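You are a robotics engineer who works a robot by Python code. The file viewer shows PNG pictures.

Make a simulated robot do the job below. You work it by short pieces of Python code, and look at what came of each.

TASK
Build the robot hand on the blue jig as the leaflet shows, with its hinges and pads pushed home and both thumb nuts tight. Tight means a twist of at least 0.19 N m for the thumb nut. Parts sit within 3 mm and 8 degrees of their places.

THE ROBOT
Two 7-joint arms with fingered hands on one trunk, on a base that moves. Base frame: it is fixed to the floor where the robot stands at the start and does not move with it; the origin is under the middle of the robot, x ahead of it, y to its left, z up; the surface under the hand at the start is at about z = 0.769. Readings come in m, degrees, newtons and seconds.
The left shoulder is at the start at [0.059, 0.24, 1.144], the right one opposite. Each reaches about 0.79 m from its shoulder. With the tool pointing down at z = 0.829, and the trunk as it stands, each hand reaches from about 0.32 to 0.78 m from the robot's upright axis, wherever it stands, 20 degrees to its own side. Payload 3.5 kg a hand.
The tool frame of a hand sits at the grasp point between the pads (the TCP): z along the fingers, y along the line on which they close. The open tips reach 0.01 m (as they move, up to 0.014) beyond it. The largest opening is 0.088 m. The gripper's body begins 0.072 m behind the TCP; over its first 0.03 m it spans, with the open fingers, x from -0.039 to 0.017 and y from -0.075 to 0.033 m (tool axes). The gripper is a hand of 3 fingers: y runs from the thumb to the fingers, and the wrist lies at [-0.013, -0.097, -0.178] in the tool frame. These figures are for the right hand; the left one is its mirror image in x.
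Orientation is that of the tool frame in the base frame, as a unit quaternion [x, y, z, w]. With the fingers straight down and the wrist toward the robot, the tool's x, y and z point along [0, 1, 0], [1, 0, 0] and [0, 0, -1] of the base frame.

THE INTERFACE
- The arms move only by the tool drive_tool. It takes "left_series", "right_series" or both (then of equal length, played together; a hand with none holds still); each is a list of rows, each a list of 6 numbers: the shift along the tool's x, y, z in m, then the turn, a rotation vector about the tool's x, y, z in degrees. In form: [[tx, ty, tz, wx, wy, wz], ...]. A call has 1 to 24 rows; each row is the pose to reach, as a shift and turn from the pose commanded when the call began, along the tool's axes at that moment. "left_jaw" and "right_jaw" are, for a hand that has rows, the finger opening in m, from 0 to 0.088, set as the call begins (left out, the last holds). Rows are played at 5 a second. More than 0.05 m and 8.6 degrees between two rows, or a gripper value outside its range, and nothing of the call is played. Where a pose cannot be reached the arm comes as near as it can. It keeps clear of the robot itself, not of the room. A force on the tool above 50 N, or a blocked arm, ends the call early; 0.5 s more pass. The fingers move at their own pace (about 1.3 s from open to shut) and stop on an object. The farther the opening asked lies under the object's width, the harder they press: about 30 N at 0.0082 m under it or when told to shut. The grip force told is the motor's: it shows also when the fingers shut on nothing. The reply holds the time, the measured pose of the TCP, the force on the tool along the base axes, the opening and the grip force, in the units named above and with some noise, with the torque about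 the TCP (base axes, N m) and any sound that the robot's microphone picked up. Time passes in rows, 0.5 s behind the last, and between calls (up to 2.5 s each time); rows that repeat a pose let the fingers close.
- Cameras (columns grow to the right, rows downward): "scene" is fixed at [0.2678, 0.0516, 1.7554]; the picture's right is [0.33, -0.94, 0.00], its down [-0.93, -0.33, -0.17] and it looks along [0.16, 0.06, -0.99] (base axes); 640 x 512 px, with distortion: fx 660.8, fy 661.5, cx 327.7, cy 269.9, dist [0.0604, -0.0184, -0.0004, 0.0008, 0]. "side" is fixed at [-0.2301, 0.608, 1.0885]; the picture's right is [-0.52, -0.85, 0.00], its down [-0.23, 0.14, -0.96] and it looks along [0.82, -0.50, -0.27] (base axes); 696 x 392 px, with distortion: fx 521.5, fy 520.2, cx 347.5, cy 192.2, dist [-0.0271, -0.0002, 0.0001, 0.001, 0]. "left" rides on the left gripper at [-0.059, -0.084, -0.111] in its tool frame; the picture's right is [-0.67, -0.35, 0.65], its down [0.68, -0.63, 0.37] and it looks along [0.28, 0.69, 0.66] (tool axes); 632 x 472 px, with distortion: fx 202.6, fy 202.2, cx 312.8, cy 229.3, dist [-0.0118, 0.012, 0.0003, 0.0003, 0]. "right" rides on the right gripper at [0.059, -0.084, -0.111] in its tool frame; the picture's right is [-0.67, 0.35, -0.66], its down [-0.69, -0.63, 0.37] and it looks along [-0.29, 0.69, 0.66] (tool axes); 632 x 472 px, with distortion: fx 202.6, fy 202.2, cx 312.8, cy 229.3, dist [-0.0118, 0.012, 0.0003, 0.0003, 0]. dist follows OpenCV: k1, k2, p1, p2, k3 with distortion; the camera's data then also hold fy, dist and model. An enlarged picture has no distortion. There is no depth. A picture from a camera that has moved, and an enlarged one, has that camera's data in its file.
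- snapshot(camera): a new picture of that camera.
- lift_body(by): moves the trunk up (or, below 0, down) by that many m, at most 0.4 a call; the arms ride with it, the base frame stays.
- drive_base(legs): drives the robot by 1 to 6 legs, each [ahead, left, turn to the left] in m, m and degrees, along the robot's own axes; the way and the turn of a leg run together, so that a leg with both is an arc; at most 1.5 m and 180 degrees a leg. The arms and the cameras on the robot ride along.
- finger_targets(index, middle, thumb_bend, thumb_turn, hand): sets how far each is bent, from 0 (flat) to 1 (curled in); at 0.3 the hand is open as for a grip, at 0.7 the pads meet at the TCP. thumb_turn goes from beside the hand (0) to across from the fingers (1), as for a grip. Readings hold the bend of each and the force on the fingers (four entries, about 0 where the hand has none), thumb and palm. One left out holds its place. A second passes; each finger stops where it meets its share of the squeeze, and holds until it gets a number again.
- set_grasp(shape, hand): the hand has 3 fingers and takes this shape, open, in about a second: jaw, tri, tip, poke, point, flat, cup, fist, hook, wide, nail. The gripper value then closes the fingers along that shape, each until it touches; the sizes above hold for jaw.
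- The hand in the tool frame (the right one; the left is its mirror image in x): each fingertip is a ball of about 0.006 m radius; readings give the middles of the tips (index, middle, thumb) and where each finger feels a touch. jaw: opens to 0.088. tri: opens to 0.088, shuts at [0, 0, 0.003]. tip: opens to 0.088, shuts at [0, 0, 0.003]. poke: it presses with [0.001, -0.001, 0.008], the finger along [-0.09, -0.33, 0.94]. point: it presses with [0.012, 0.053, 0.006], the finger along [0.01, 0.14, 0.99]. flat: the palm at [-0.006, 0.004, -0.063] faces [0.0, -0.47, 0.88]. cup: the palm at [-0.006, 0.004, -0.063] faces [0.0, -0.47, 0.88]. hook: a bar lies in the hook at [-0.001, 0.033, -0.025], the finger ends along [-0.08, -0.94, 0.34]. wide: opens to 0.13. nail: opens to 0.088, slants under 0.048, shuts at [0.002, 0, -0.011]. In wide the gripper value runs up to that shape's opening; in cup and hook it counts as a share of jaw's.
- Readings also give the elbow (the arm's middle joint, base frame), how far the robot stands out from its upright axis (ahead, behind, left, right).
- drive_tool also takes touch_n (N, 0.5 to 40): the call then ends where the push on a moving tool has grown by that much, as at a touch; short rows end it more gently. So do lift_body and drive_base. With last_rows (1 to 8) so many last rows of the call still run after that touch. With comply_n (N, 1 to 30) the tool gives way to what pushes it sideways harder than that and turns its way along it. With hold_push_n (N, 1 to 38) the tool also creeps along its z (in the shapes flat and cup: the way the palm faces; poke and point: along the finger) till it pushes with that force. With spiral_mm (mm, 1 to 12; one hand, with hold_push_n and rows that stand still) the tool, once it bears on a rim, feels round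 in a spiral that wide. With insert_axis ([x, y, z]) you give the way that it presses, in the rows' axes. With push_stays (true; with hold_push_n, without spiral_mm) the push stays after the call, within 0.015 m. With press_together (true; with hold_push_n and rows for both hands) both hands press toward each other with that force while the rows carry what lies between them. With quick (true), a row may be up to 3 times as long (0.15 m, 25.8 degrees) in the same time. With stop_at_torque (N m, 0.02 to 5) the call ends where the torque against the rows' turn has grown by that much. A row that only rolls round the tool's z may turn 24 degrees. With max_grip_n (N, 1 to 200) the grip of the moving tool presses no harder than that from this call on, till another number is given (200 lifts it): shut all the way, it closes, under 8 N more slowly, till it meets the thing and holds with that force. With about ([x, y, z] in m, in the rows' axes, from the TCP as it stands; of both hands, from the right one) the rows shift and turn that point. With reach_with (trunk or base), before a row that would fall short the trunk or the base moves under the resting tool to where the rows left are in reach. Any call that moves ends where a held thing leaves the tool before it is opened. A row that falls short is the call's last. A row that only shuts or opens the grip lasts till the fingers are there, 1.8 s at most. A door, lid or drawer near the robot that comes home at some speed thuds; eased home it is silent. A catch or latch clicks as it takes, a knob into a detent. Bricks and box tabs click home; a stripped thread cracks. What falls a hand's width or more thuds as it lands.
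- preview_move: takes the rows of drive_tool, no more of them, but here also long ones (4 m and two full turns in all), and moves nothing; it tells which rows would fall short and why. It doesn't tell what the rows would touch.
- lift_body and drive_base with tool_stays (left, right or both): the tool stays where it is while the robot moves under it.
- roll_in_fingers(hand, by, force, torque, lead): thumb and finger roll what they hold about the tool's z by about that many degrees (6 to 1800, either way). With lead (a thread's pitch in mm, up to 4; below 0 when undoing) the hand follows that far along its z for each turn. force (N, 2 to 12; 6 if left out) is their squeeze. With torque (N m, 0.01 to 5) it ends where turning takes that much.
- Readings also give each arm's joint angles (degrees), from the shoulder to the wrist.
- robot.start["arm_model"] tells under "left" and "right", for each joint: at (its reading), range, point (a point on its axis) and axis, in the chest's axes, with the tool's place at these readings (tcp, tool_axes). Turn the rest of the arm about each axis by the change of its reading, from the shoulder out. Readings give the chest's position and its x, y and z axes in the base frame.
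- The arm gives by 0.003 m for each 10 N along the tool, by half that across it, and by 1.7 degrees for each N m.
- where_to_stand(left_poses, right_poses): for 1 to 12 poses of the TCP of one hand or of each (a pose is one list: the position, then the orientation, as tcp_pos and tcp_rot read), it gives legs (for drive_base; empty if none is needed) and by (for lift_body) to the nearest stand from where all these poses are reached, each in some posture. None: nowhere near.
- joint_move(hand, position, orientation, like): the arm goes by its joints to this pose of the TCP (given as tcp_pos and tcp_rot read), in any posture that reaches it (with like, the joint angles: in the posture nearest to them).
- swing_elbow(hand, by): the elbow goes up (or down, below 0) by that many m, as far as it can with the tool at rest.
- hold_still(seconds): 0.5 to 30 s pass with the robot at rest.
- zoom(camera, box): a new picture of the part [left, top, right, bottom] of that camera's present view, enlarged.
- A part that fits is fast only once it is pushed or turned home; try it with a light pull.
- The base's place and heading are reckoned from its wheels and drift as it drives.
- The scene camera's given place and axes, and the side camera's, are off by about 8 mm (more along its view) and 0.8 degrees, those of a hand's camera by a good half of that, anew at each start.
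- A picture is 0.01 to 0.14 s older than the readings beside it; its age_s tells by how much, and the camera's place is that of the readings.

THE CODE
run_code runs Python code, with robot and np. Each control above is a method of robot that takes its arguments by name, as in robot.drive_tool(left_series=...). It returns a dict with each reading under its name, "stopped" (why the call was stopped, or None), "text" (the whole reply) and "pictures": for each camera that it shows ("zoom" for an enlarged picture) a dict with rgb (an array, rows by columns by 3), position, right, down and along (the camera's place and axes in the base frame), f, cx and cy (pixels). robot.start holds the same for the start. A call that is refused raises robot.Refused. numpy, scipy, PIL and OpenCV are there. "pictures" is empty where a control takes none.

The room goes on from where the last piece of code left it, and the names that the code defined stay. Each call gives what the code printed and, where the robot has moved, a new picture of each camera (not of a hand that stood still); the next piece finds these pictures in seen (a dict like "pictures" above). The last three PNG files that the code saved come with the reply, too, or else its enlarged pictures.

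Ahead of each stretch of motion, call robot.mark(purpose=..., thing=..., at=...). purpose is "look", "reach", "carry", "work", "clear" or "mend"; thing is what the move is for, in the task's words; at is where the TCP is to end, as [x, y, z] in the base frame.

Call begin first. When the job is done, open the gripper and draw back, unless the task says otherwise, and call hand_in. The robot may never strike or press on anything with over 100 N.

Request:
begin()

```text
The code runs in /workdir/runs/start0.
time: 0.0
left_tcp_pos: [0.444, 0.3433, 0.9951]
left_tcp_rot: [0.707, 0.707, -0.001, -0.002]
left_wrist_force: [-0.1, -0.3, -0.5]
left_wrist_torque: [-0.02, 0.01, 0.0]
left_width: 0.0876
left_grip_force: 0.1
left_shape: jaw
left_bend: [0.3, 0.3, 0.3, 0.97]
left_finger forces: [0.0, 0.0, 0.0, 0.0, 0.1, 0.0]
left_fingertips: [[-0.0051, 0.0487, 0.002], [0.0097, 0.0506, 0.0028], [-0.0001, -0.0495, 0.0004]]
left_joint angles: [21.2, 77.1, 1.3, 128.2, 92.6, -97.7, 73.0]
left_elbow: [0.1335, 0.5276, 1.0847]
right_tcp_pos: [0.5584, -0.1618, 0.9999]
right_tcp_rot: [0.707, 0.707, -0.001, 0.001]
right_wrist_force: [-0.1, -0.5, 0.4]
right_wrist_torque: [0.0, -0.04, -0.01]
right_width: 0.0876
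right_grip_force: 0.1
right_shape: jaw
right_bend: [0.3, 0.3, 0.3, 0.97]
right_finger forces: [0.0, 0.1, 0.1, 0.1, 0.0, 0.1]
right_fingertips: [[0.0052, 0.0494, 0.0015], [-0.0089, 0.0496, 0.003], [0.0001, -0.0493, 0.0021]]
right_joint angles: [99.6, 64.7, -86.0, 108.9, -137.6, 77.6, -127.1]
right_elbow: [0.309, -0.4157, 1.2294]
trunk travel left (down, up): [-0.225, 0.23]
robot x, y, heading: [-0.003, 0.0039, 0.0]
stands out: [0.622, 0.23, 0.602, 0.485]
chest position: [0.0146, 0.0017, 1.1481]
chest axes: [[0.9898, -0.0001, -0.1426], [0.0, 1.0, -0.0007], [0.1426, 0.0007, 0.9898]]
at 0 s; pictures: scene, right, left, side
```

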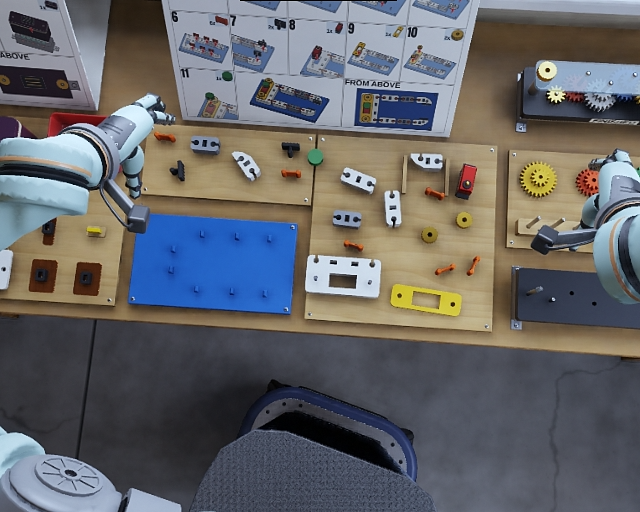

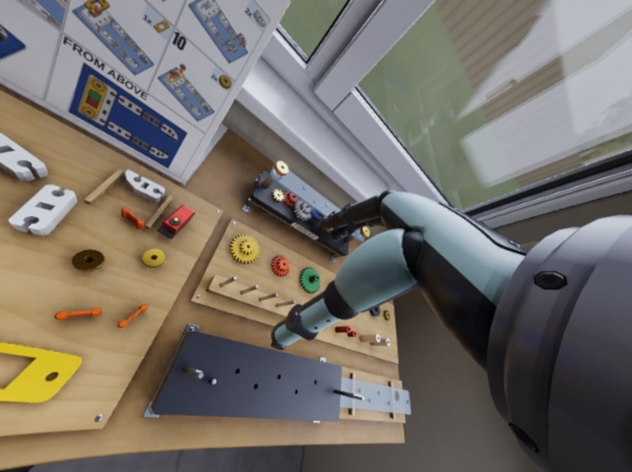

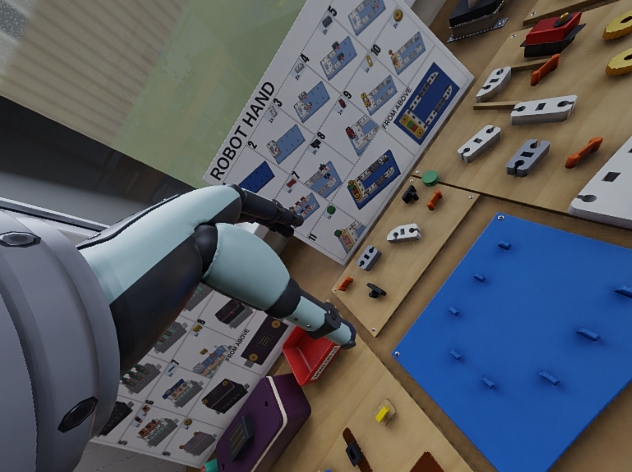

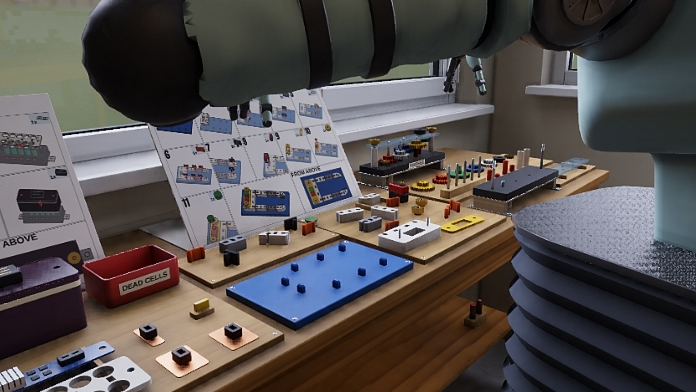

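```python
import json
print(robot.start.keys())
print(robot.start["arm_model"])
from PIL import Image
def Z(cam,box,name):
    r=robot.zoom(camera=cam,box=box)
    p=r['pictures']['zoom']
    Image.fromarray(p['rgb']).save(name)
    print(name,p['rgb'].shape,{k:v for k,v in p.items() if k!='rgb'})
    return p
z1=Z('scene',[160,0,330,136],'a.png')
z2=Z('scene',[310,0,480,136],'b.png')
z3=Z('left',[190,0,480,270],'c.png')
```

```text
dict_keys(['stopped', 'text', 'time', 'left_tcp_pos', 'left_tcp_rot', 'left_wrist_force', 'left_wrist_torque', 'left_width', 'left_grip_force', 'left_shape', 'left_bend', 'left_finger forces', 'left_fingertips', 'left_joint angles', 'left_elbow', 'right_tcp_pos', 'right_tcp_rot', 'right_wrist_force', 'right_wrist_torque', 'right_width', 'right_grip_force', 'right_shape', 'right_bend', 'right_finger forces', 'right_fingertips', 'right_joint angles', 'right_elbow', 'trunk travel left (down, up)', 'robot x, y, heading', 'stands out', 'chest position', 'chest axes', 'pictures', 'arm_model'])
{'left': {'at': [21.18, 77.14, 1.25, 128.2, 92.56, -97.67, 72.98], 'range': [[-66.0, 170.0], [-23.0, 147.0], [-147.0, 147.0], [2.0, 144.0], [-164.0, 164.0], [-164.0, 164.0], [-172.0, 172.0]], 'point': [[0.0365, 0.1722, 0.001], [0.0437, 0.2392, 0.0023], [0.06, 0.3264, -0.0148], [0.125, 0.5269, -0.044], [0.2018, 0.4851, -0.0046], [0.3212, 0.3535, 0.0743], [0.3602, 0.3536, 0.0356]], 'axis': [[0.001, -0.9551, -0.2962], [0.9315, -0.1069, 0.3478], [-0.1813, -0.9651, 0.189], [0.3357, -0.2414, -0.9105], [-0.6142, 0.6767, -0.4059], [-0.938, -0.2539, -0.2361], [-0.7103, -0.0007, 0.7039]], 'slides': [False, False, False, False, False, False, False], 'tcp': [0.4426, 0.341, -0.0877], 'tool_axes': [[-0.0006, 1.0, 0.0004], [0.9896, 0.0005, 0.1436], [0.1436, 0.0005, -0.9896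]]}, 'right': {'at': [99.63, 64.74, -86.04, 108.88, -137.64, 77.6, -127.09], 'range': [[-66.0, 170.0], [-23.0, 147.0], [-147.0, 147.0], [2.0, 144.0], [-164.0, 164.0], [-164.0, 164.0], [-172.0, 172.0]], 'point': [[0.0365, -0.1738, 0.0007], [0.0561, -0.2343, 0.023], [0.1161, -0.295, 0.0525], [0.2768, -0.4164, 0.1212], [0.3438, -0.3477, 0.1191], [0.4333, -0.1768, 0.096], [0.4724, -0.1767, 0.0573]], 'axis': [[-0.0008, -0.9555, 0.2949], [0.1701, -0.2907, -0.9416], [0.6645, -0.6718, 0.3275], [-0.22, 0.2429, 0.9448], [0.4607, 0.8796, -0.1189], [-0.1304, 0.5232, -0.8422], [0.7104, 0.0003, -0.7038]], 'slides': [False, False, False, False, False, False, False], 'tcp': [0.5548, -0.164, -0.066], 'tool_axes': [[0.0007, 1.0, 0.0011], [0.9896, -0.0008, 0.1439], [0.1439, 0.001, -0.9896]]}}
a.png (512, 640, 3) {'position': array([0.2678, 0.0516, 1.7554]), 'right': array([ 0.3318, -0.9433,  0.    ]), 'down': array([-0.9303, -0.3272, -0.1659]), 'along': array([ 0.1565,  0.0551, -0.9861]), 'f': 2502.5, 'cx': 631.3, 'cy': 1010.3, 'age_s': 0.114}
b.png (512, 640, 3) {'position': array([0.2678, 0.0516, 1.7554]), 'right': array([ 0.3318, -0.9433,  0.    ]), 'down': array([-0.9303, -0.3272, -0.1659]), 'along': array([ 0.1565,  0.0551, -0.9861]), 'f': 2502.5, 'cx': 66.9, 'cy': 1010.3, 'age_s': 0.114}
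c.png (472, 632, 3) {'position': array([0.3595, 0.284 , 1.1058]), 'right': array([-0.3489, -0.6707, -0.6545]), 'down': array([-0.6309,  0.6846, -0.3651]), 'along': array([ 0.693 ,  0.2856, -0.662 ]), 'f': 354.9, 'cx': 277.3, 'cy': 400.7, 'age_s': 0.115}
at 0 s; pictures: a.png, b.png, c.png
```

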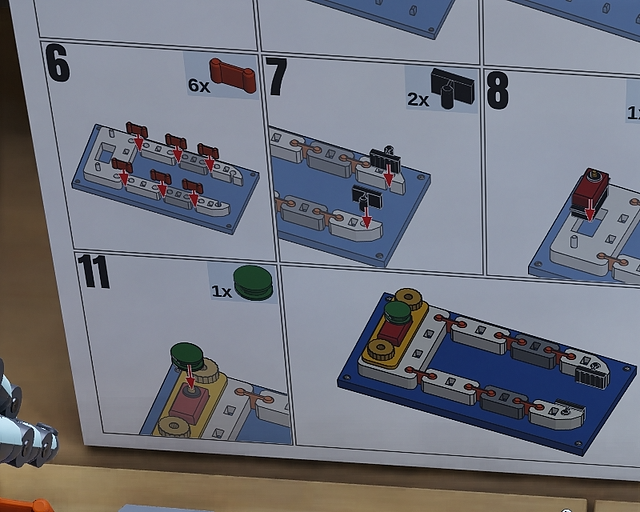

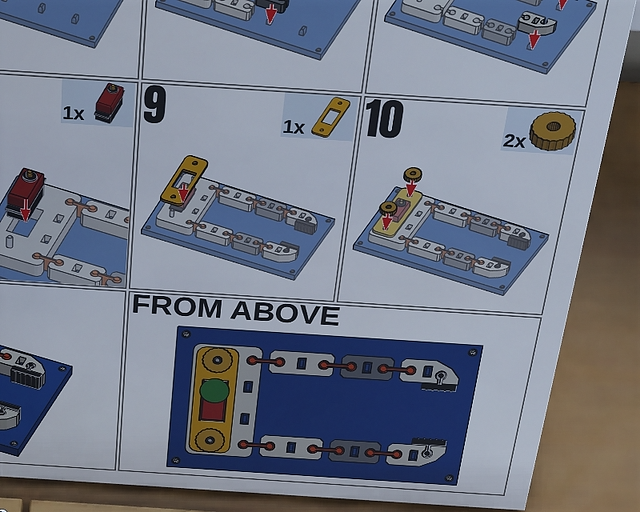

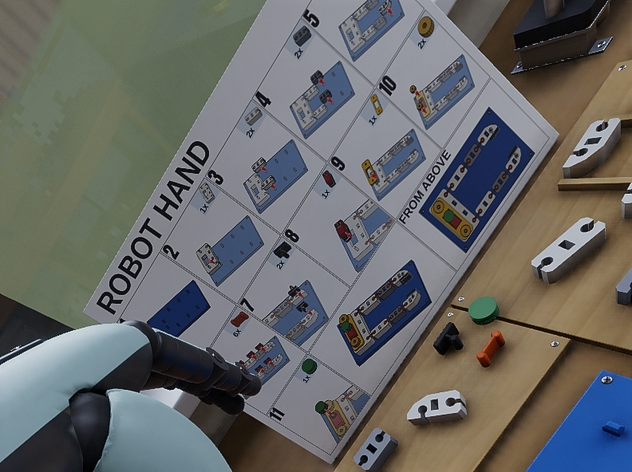

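```python
z1=Z('left',[235,100,335,200],'a.png')
z2=Z('left',[280,45,380,135],'b.png')
z3=Z('left',[315,0,415,80],'c.png')
```

```text
a.png (472, 632, 3) {'position': array([0.3595, 0.284 , 1.1058]), 'right': array([-0.3489, -0.6707, -0.6545]), 'down': array([-0.6309,  0.6846, -0.3651]), 'along': array([ 0.693 ,  0.2856, -0.662 ]), 'f': 951.2, 'cx': 446.9, 'cy': 610.3, 'age_s': 0.115}
b.png (472, 632, 3) {'position': array([0.3595, 0.284 , 1.1058]), 'right': array([-0.3489, -0.6707, -0.6545]), 'down': array([-0.6309,  0.6846, -0.3651]), 'along': array([ 0.693 ,  0.2856, -0.662 ]), 'f': 1059.6, 'cx': 225.9, 'cy': 967.5, 'age_s': 0.115}
c.png (472, 632, 3) {'position': array([0.3595, 0.284 , 1.1058]), 'right': array([-0.3489, -0.6707, -0.6545]), 'down': array([-0.6309,  0.6846, -0.3651]), 'along': array([ 0.693 ,  0.2856, -0.662 ]), 'f': 1210.8, 'cx': 3.6, 'cy': 1367.9, 'age_s': 0.115}
at 0 s; pictures: a.png, b.png, c.png
```

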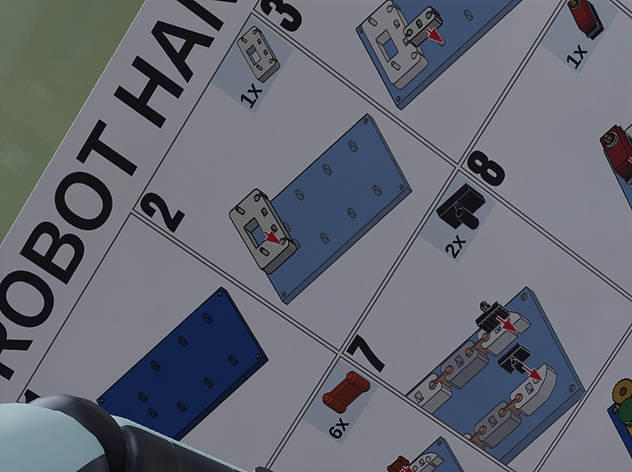

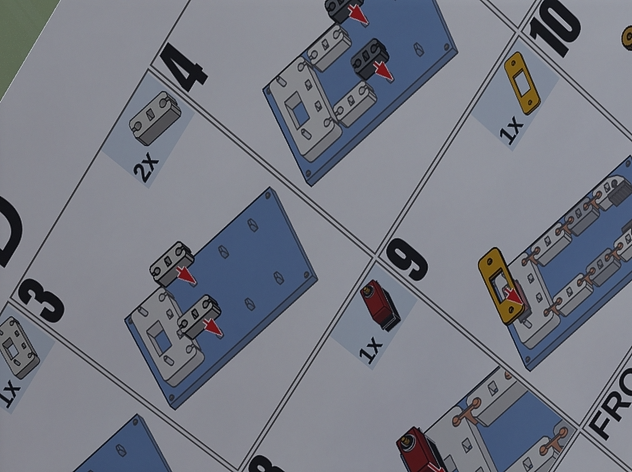

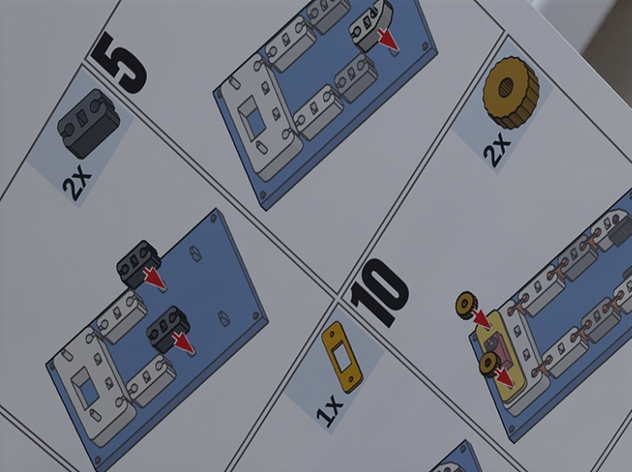

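```python
z1=Z('scene',[345,70,452,140],'a.png')
z2=Z('scene',[240,62,347,135],'b.png')
z3=Z('scene',[165,5,290,75],'c.png')
```

```text
a.png (512, 640, 3) {'position': array([0.2678, 0.0516, 1.7554]), 'right': array([ 0.3318, -0.9433,  0.    ]), 'down': array([-0.9303, -0.3272, -0.1659]), 'along': array([ 0.1565,  0.0551, -0.9861]), 'f': 3972.2, 'cx': -103.4, 'cy': 1240.7, 'age_s': 0.114}
b.png (512, 640, 3) {'position': array([0.2678, 0.0516, 1.7554]), 'right': array([ 0.3318, -0.9433,  0.    ]), 'down': array([-0.9303, -0.3272, -0.1659]), 'along': array([ 0.1565,  0.0551, -0.9861]), 'f': 3963.0, 'cx': 524.4, 'cy': 1277.7, 'age_s': 0.114}
c.png (512, 640, 3) {'position': array([0.2678, 0.0516, 1.7554]), 'right': array([ 0.3318, -0.9433,  0.    ]), 'down': array([-0.9303, -0.3272, -0.1659]), 'along': array([ 0.1565,  0.0551, -0.9861]), 'f': 3409.0, 'cx': 833.0, 'cy': 1376.2, 'age_s': 0.114}
at 0 s; pictures: a.png, b.png, c.png
```

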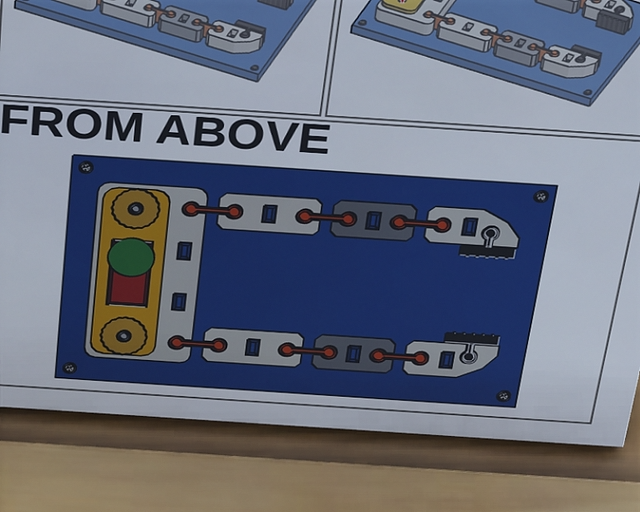

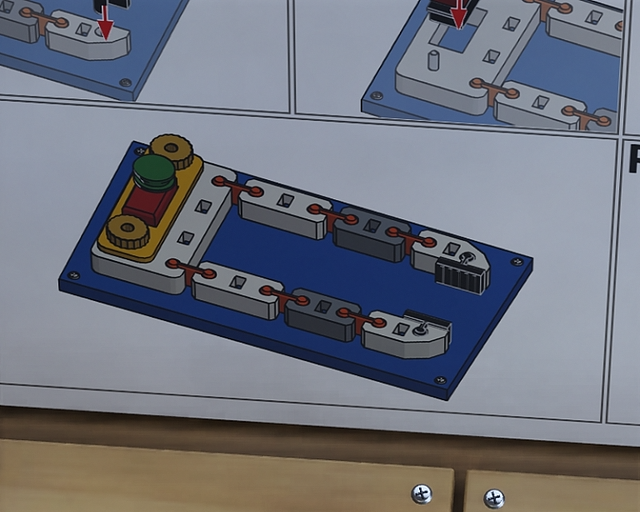

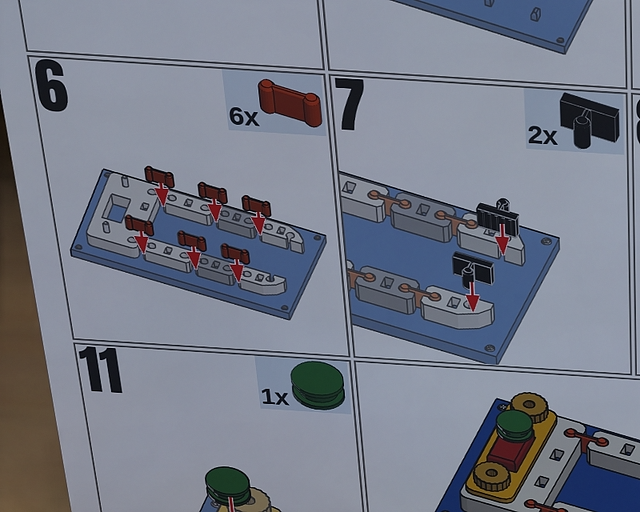

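```python
z1=Z('scene',[120,175,310,327],'a.png')
z2=Z('scene',[140,110,330,210],'b.png')
z3=Z('scene',[295,135,505,335],'c.png')
```

```text
a.png (512, 640, 3) {'position': array([0.2678, 0.0516, 1.7554]), 'right': array([ 0.3318, -0.9433,  0.    ]), 'down': array([-0.9303, -0.3272, -0.1659]), 'along': array([ 0.1565,  0.0551, -0.9861]), 'f': 2231.0, 'cx': 698.6, 'cy': 319.3, 'age_s': 0.114}
b.png (512, 640, 3) {'position': array([0.2678, 0.0516, 1.7554]), 'right': array([ 0.3318, -0.9433,  0.    ]), 'down': array([-0.9303, -0.3272, -0.1659]), 'along': array([ 0.1565,  0.0551, -0.9861]), 'f': 2235.6, 'cx': 632.0, 'cy': 625.8, 'age_s': 0.114}
c.png (512, 640, 3) {'position': array([0.2678, 0.0516, 1.7554]), 'right': array([ 0.3318, -0.9433,  0.    ]), 'down': array([-0.9303, -0.3272, -0.1659]), 'along': array([ 0.1565,  0.0551, -0.9861]), 'f': 1696.5, 'cx': 135.4, 'cy': 344.9, 'age_s': 0.114}
at 0 s; pictures: a.png, b.png, c.png
```

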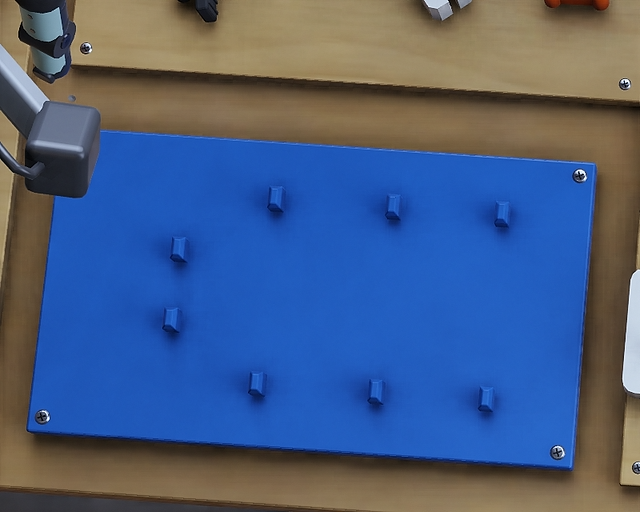

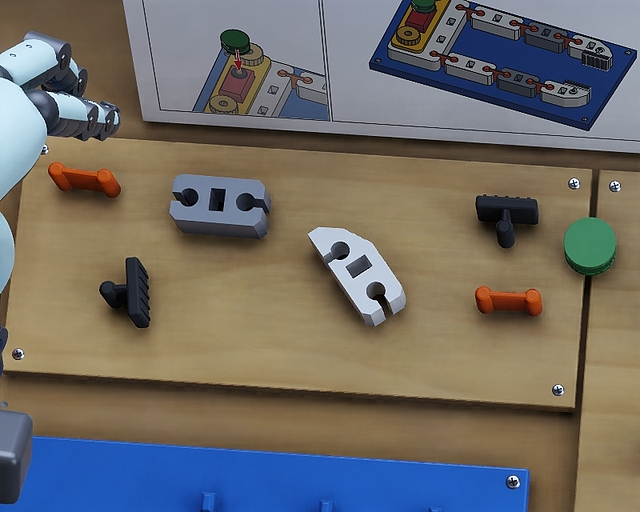

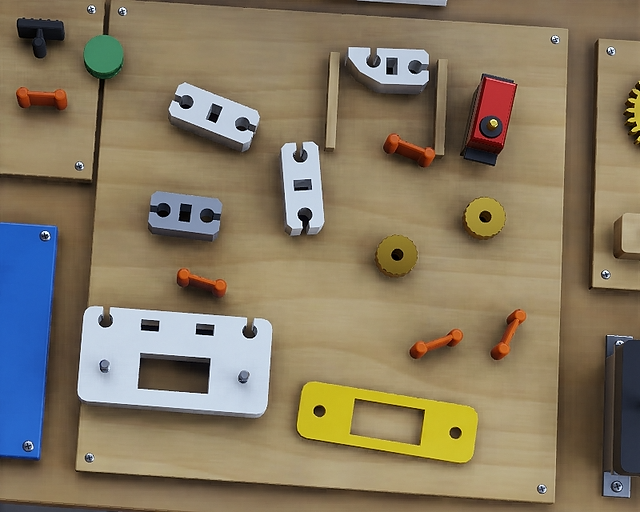

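```python
z1=Z('side',[370,175,490,255],'a.png')
z2=Z('side',[295,175,415,255],'b.png')
z3=Z('side',[180,205,330,290],'c.png')
```

```text
a.png (390, 696, 3) {'position': array([-0.2301,  0.608 ,  1.0885]), 'right': array([-0.523 , -0.8523,  0.    ]), 'down': array([-0.2281,  0.14  , -0.9635]), 'along': array([ 0.8212, -0.5039, -0.2676]), 'f': 2526.4, 'cx': -52.4, 'cy': 83.7, 'age_s': 0.121}
b.png (390, 696, 3) {'position': array([-0.2301,  0.608 ,  1.0885]), 'right': array([-0.523 , -0.8523,  0.    ]), 'down': array([-0.2281,  0.14  , -0.9635]), 'along': array([ 0.8212, -0.5039, -0.2676]), 'f': 2531.7, 'cx': 311.6, 'cy': 83.5, 'age_s': 0.121}
c.png (390, 696, 3) {'position': array([-0.2301,  0.608 ,  1.0885]), 'right': array([-0.523 , -0.8523,  0.    ]), 'down': array([-0.2281,  0.14  , -0.9635]), 'along': array([ 0.8212, -0.5039, -0.2676]), 'f': 2372.7, 'cx': 770.4, 'cy': -58.6, 'age_s': 0.121}
at 0 s; pictures: a.png, b.png, c.png
```

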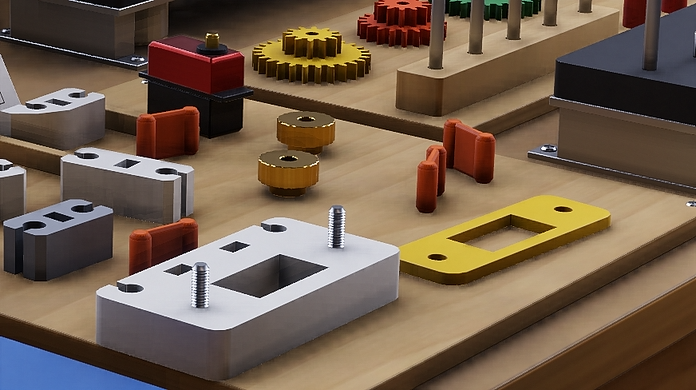

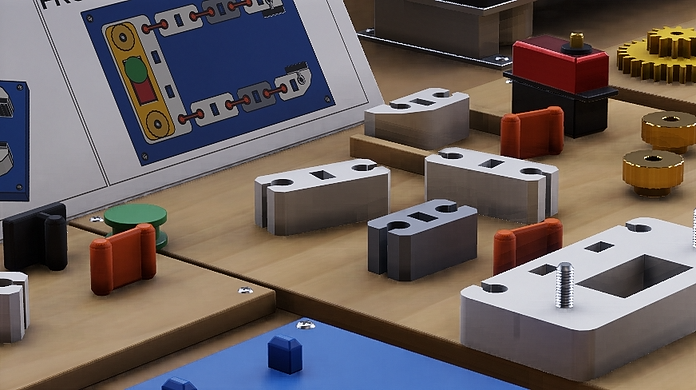

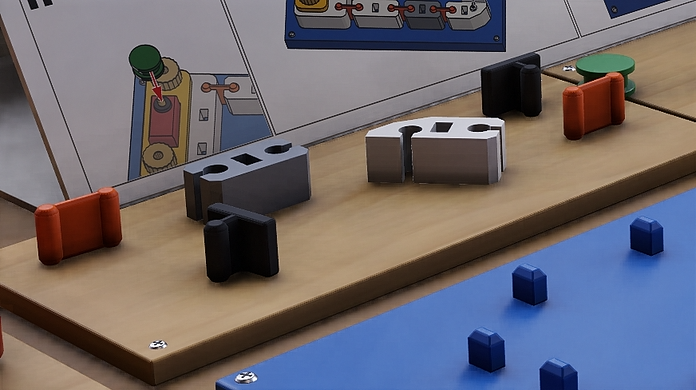

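```python
z1=Z('right',[70,150,210,280],'a.png')
z2=Z('right',[0,230,180,410],'b.png')
z3=Z('left',[470,0,632,150],'c.png')
```

```text
a.png (472, 632, 3) {'position': array([ 0.4738, -0.1032,  1.112 ]), 'right': array([ 0.3492, -0.6698,  0.6552]), 'down': array([-0.6303, -0.6854, -0.3647]), 'along': array([ 0.6934, -0.2856, -0.6615]), 'f': 732.9, 'cx': 938.6, 'cy': 288.2, 'age_s': 0.113}
b.png (472, 632, 3) {'position': array([ 0.4738, -0.1032,  1.112 ]), 'right': array([ 0.3492, -0.6698,  0.6552]), 'down': array([-0.6303, -0.6854, -0.3647]), 'along': array([ 0.6934, -0.2856, -0.6615]), 'f': 532.5, 'cx': 856.8, 'cy': -1.6, 'age_s': 0.113}
c.png (472, 632, 3) {'position': array([0.3595, 0.284 , 1.1058]), 'right': array([-0.3489, -0.6707, -0.6545]), 'down': array([-0.6309,  0.6846, -0.3651]), 'along': array([ 0.693 ,  0.2856, -0.662 ]), 'f': 640.8, 'cx': -399.3, 'cy': 713.7, 'age_s': 0.115}
at 0 s; pictures: a.png, b.png, c.png
```

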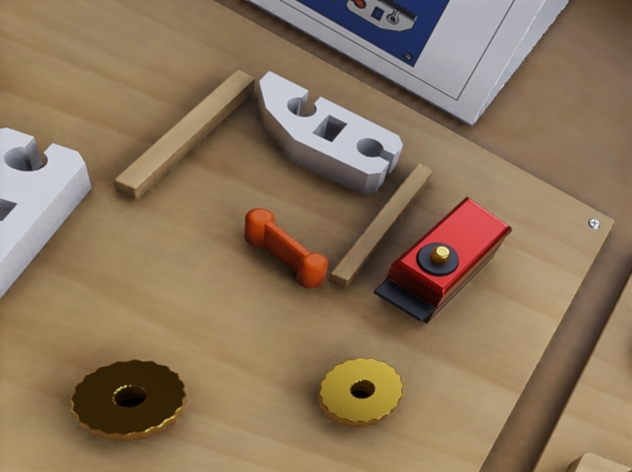

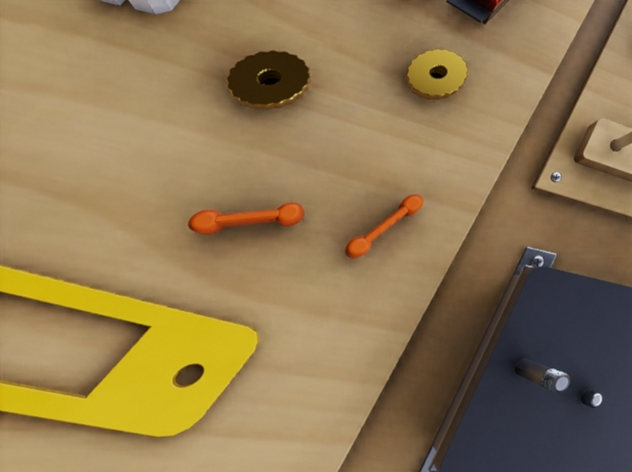

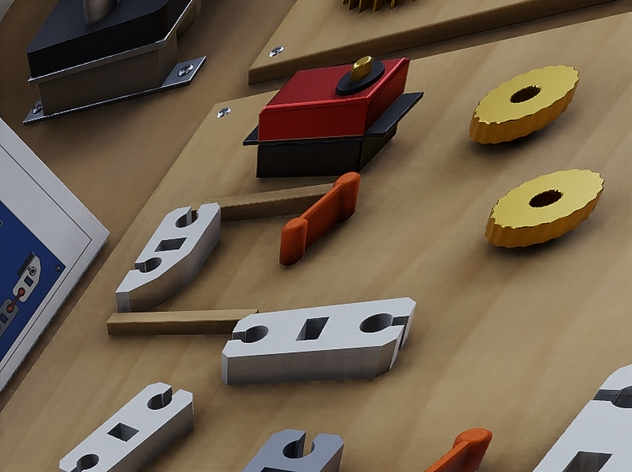

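```python
import cv2, pickle, time
from scipy.spatial.transform import Rotation as Rot
from scipy.optimize import least_squares
np.set_printoptions(precision=4,suppress=True,linewidth=160)
SIZE={'scene':(640,512),'side':(696,392),'left':(632,472),'right':(632,472)}
F0={'scene':661.,'side':521.,'left':202.4,'right':202.4}
def mosaic(cam,box,k=6.0):
    W,H=SIZE[cam]; tw,th=W/k,H/k
    l,t,r,b=box
    nx=max(1,int(np.ceil((r-l-4)/(tw-4)))); ny=max(1,int(np.ceil((b-t-4)/(th-4))))
    xs=np.linspace(l,r-tw,nx) if nx>1 else [(l+r-tw)/2]
    ys=np.linspace(t,b-th,ny) if ny>1 else [(t+b-th)/2]
    tiles=[]
    for y in ys:
        for x in xs:
            x=min(max(x,0),W-tw); y=min(max(y,0),H-th)
            bx=[int(round(x)),int(round(y)),int(round(x+tw)),int(round(y+th))]
            tiles.append(robot.zoom(camera=cam,box=bx)['pictures']['zoom'])
    f=F0[cam]*k
    u0=min(-p['cx']/p['f'] for p in tiles); u1=max((p['rgb'].shape[1]-1-p['cx'])/p['f'] for p in tiles)
    v0=min(-p['cy']/p['f'] for p in tiles); v1=max((p['rgb'].shape[0]-1-p['cy'])/p['f'] for p in tiles)
    Wm,Hm=int((u1-u0)*f)+1,int((v1-v0)*f)+1
    cx,cy=-u0*f,-v0*f
    acc=np.zeros((Hm,Wm,3),np.float32); wt=np.zeros((Hm,Wm),np.float32)
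    for p in tiles:
        s=f/p['f']; M=np.array([[s,0,cx-s*p['cx']],[0,s,cy-s*p['cy']]])
        h,w=p['rgb'].shape[:2]
        yy,xx=np.mgrid[0:h,0:w]; ww=(np.minimum(np.minimum(xx,w-1-xx),np.minimum(yy,h-1-yy)).astype(np.float32)+0.01)
        a=cv2.warpAffine(p['rgb'],M,(Wm,Hm),flags=cv2.INTER_CUBIC,borderMode=cv2.BORDER_REPLICATE).astype(np.float32)
        w2=cv2.warpAffine(ww,M,(Wm,Hm))
        acc+=a*w2[...,None]; wt+=w2
    img=(acc/np.maximum(wt,1e-6)[...,None]).clip(0,255).astype(np.uint8)
    pos=np.mean([p['position'] for p in tiles],0)
    R=np.mean([np.stack([p['right'],p['down'],p['along']],1) for p in tiles],0)
    U,_,Vt=np.linalg.svd(R); R=U@Vt
    return dict(cam=cam,rgb=img,f=f,cx=cx,cy=cy,pos=pos,R=R,n=len(tiles),sd=np.std([p['position'] for p in tiles],0))
def save(img,name): Image.fromarray(img).save(name)
t0=time.time()
V={}
V['sc0']=mosaic('scene',[110,110,530,345])
print(time.time()-t0)
V['si0']=mosaic('side',[170,170,520,335])
V['l0']=mosaic('left',[320,0,632,380],4)
V['r0']=mosaic('right',[0,130,260,440],4)
for k,v in V.items():
    print(k,v['rgb'].shape,v['n'],v['pos'],v['sd']); save(v['rgb'],k+'.png')
print(time.time()-t0)
print({k:(type(v)) for k,v in robot.start['pictures']['left'].items()})
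print([m for m in dir(robot) if not m.startswith('_')])
```

```text
13.187623500823975
sc0 (1408, 2506, 3) 15 [0.2678 0.0516 1.7554] [0. 0. 0.]
si0 (997, 2113, 3) 12 [-0.2301  0.608   1.0885] [0. 0. 0.]
l0 (1520, 1225, 3) 8 [0.3595 0.284  1.1058] [0. 0. 0.]
r0 (1239, 1022, 3) 6 [ 0.4738 -0.1032  1.112 ] [0. 0. 0.]
33.022143602371216
{'position': <class 'numpy.ndarray'>, 'right': <class 'numpy.ndarray'>, 'down': <class 'numpy.ndarray'>, 'along': <class 'numpy.ndarray'>, 'f': <class 'float'>, 'cx': <class 'float'>, 'cy': <class 'float'>, 'fy': <class 'float'>, 'dist': <class 'numpy.ndarray'>, 'model': <class 'str'>, 'age_s': <class 'float'>, 'rgb': <class 'numpy.ndarray'>}
['Refused', 'start']
at 0 s; pictures: l0.png, r0.png
```

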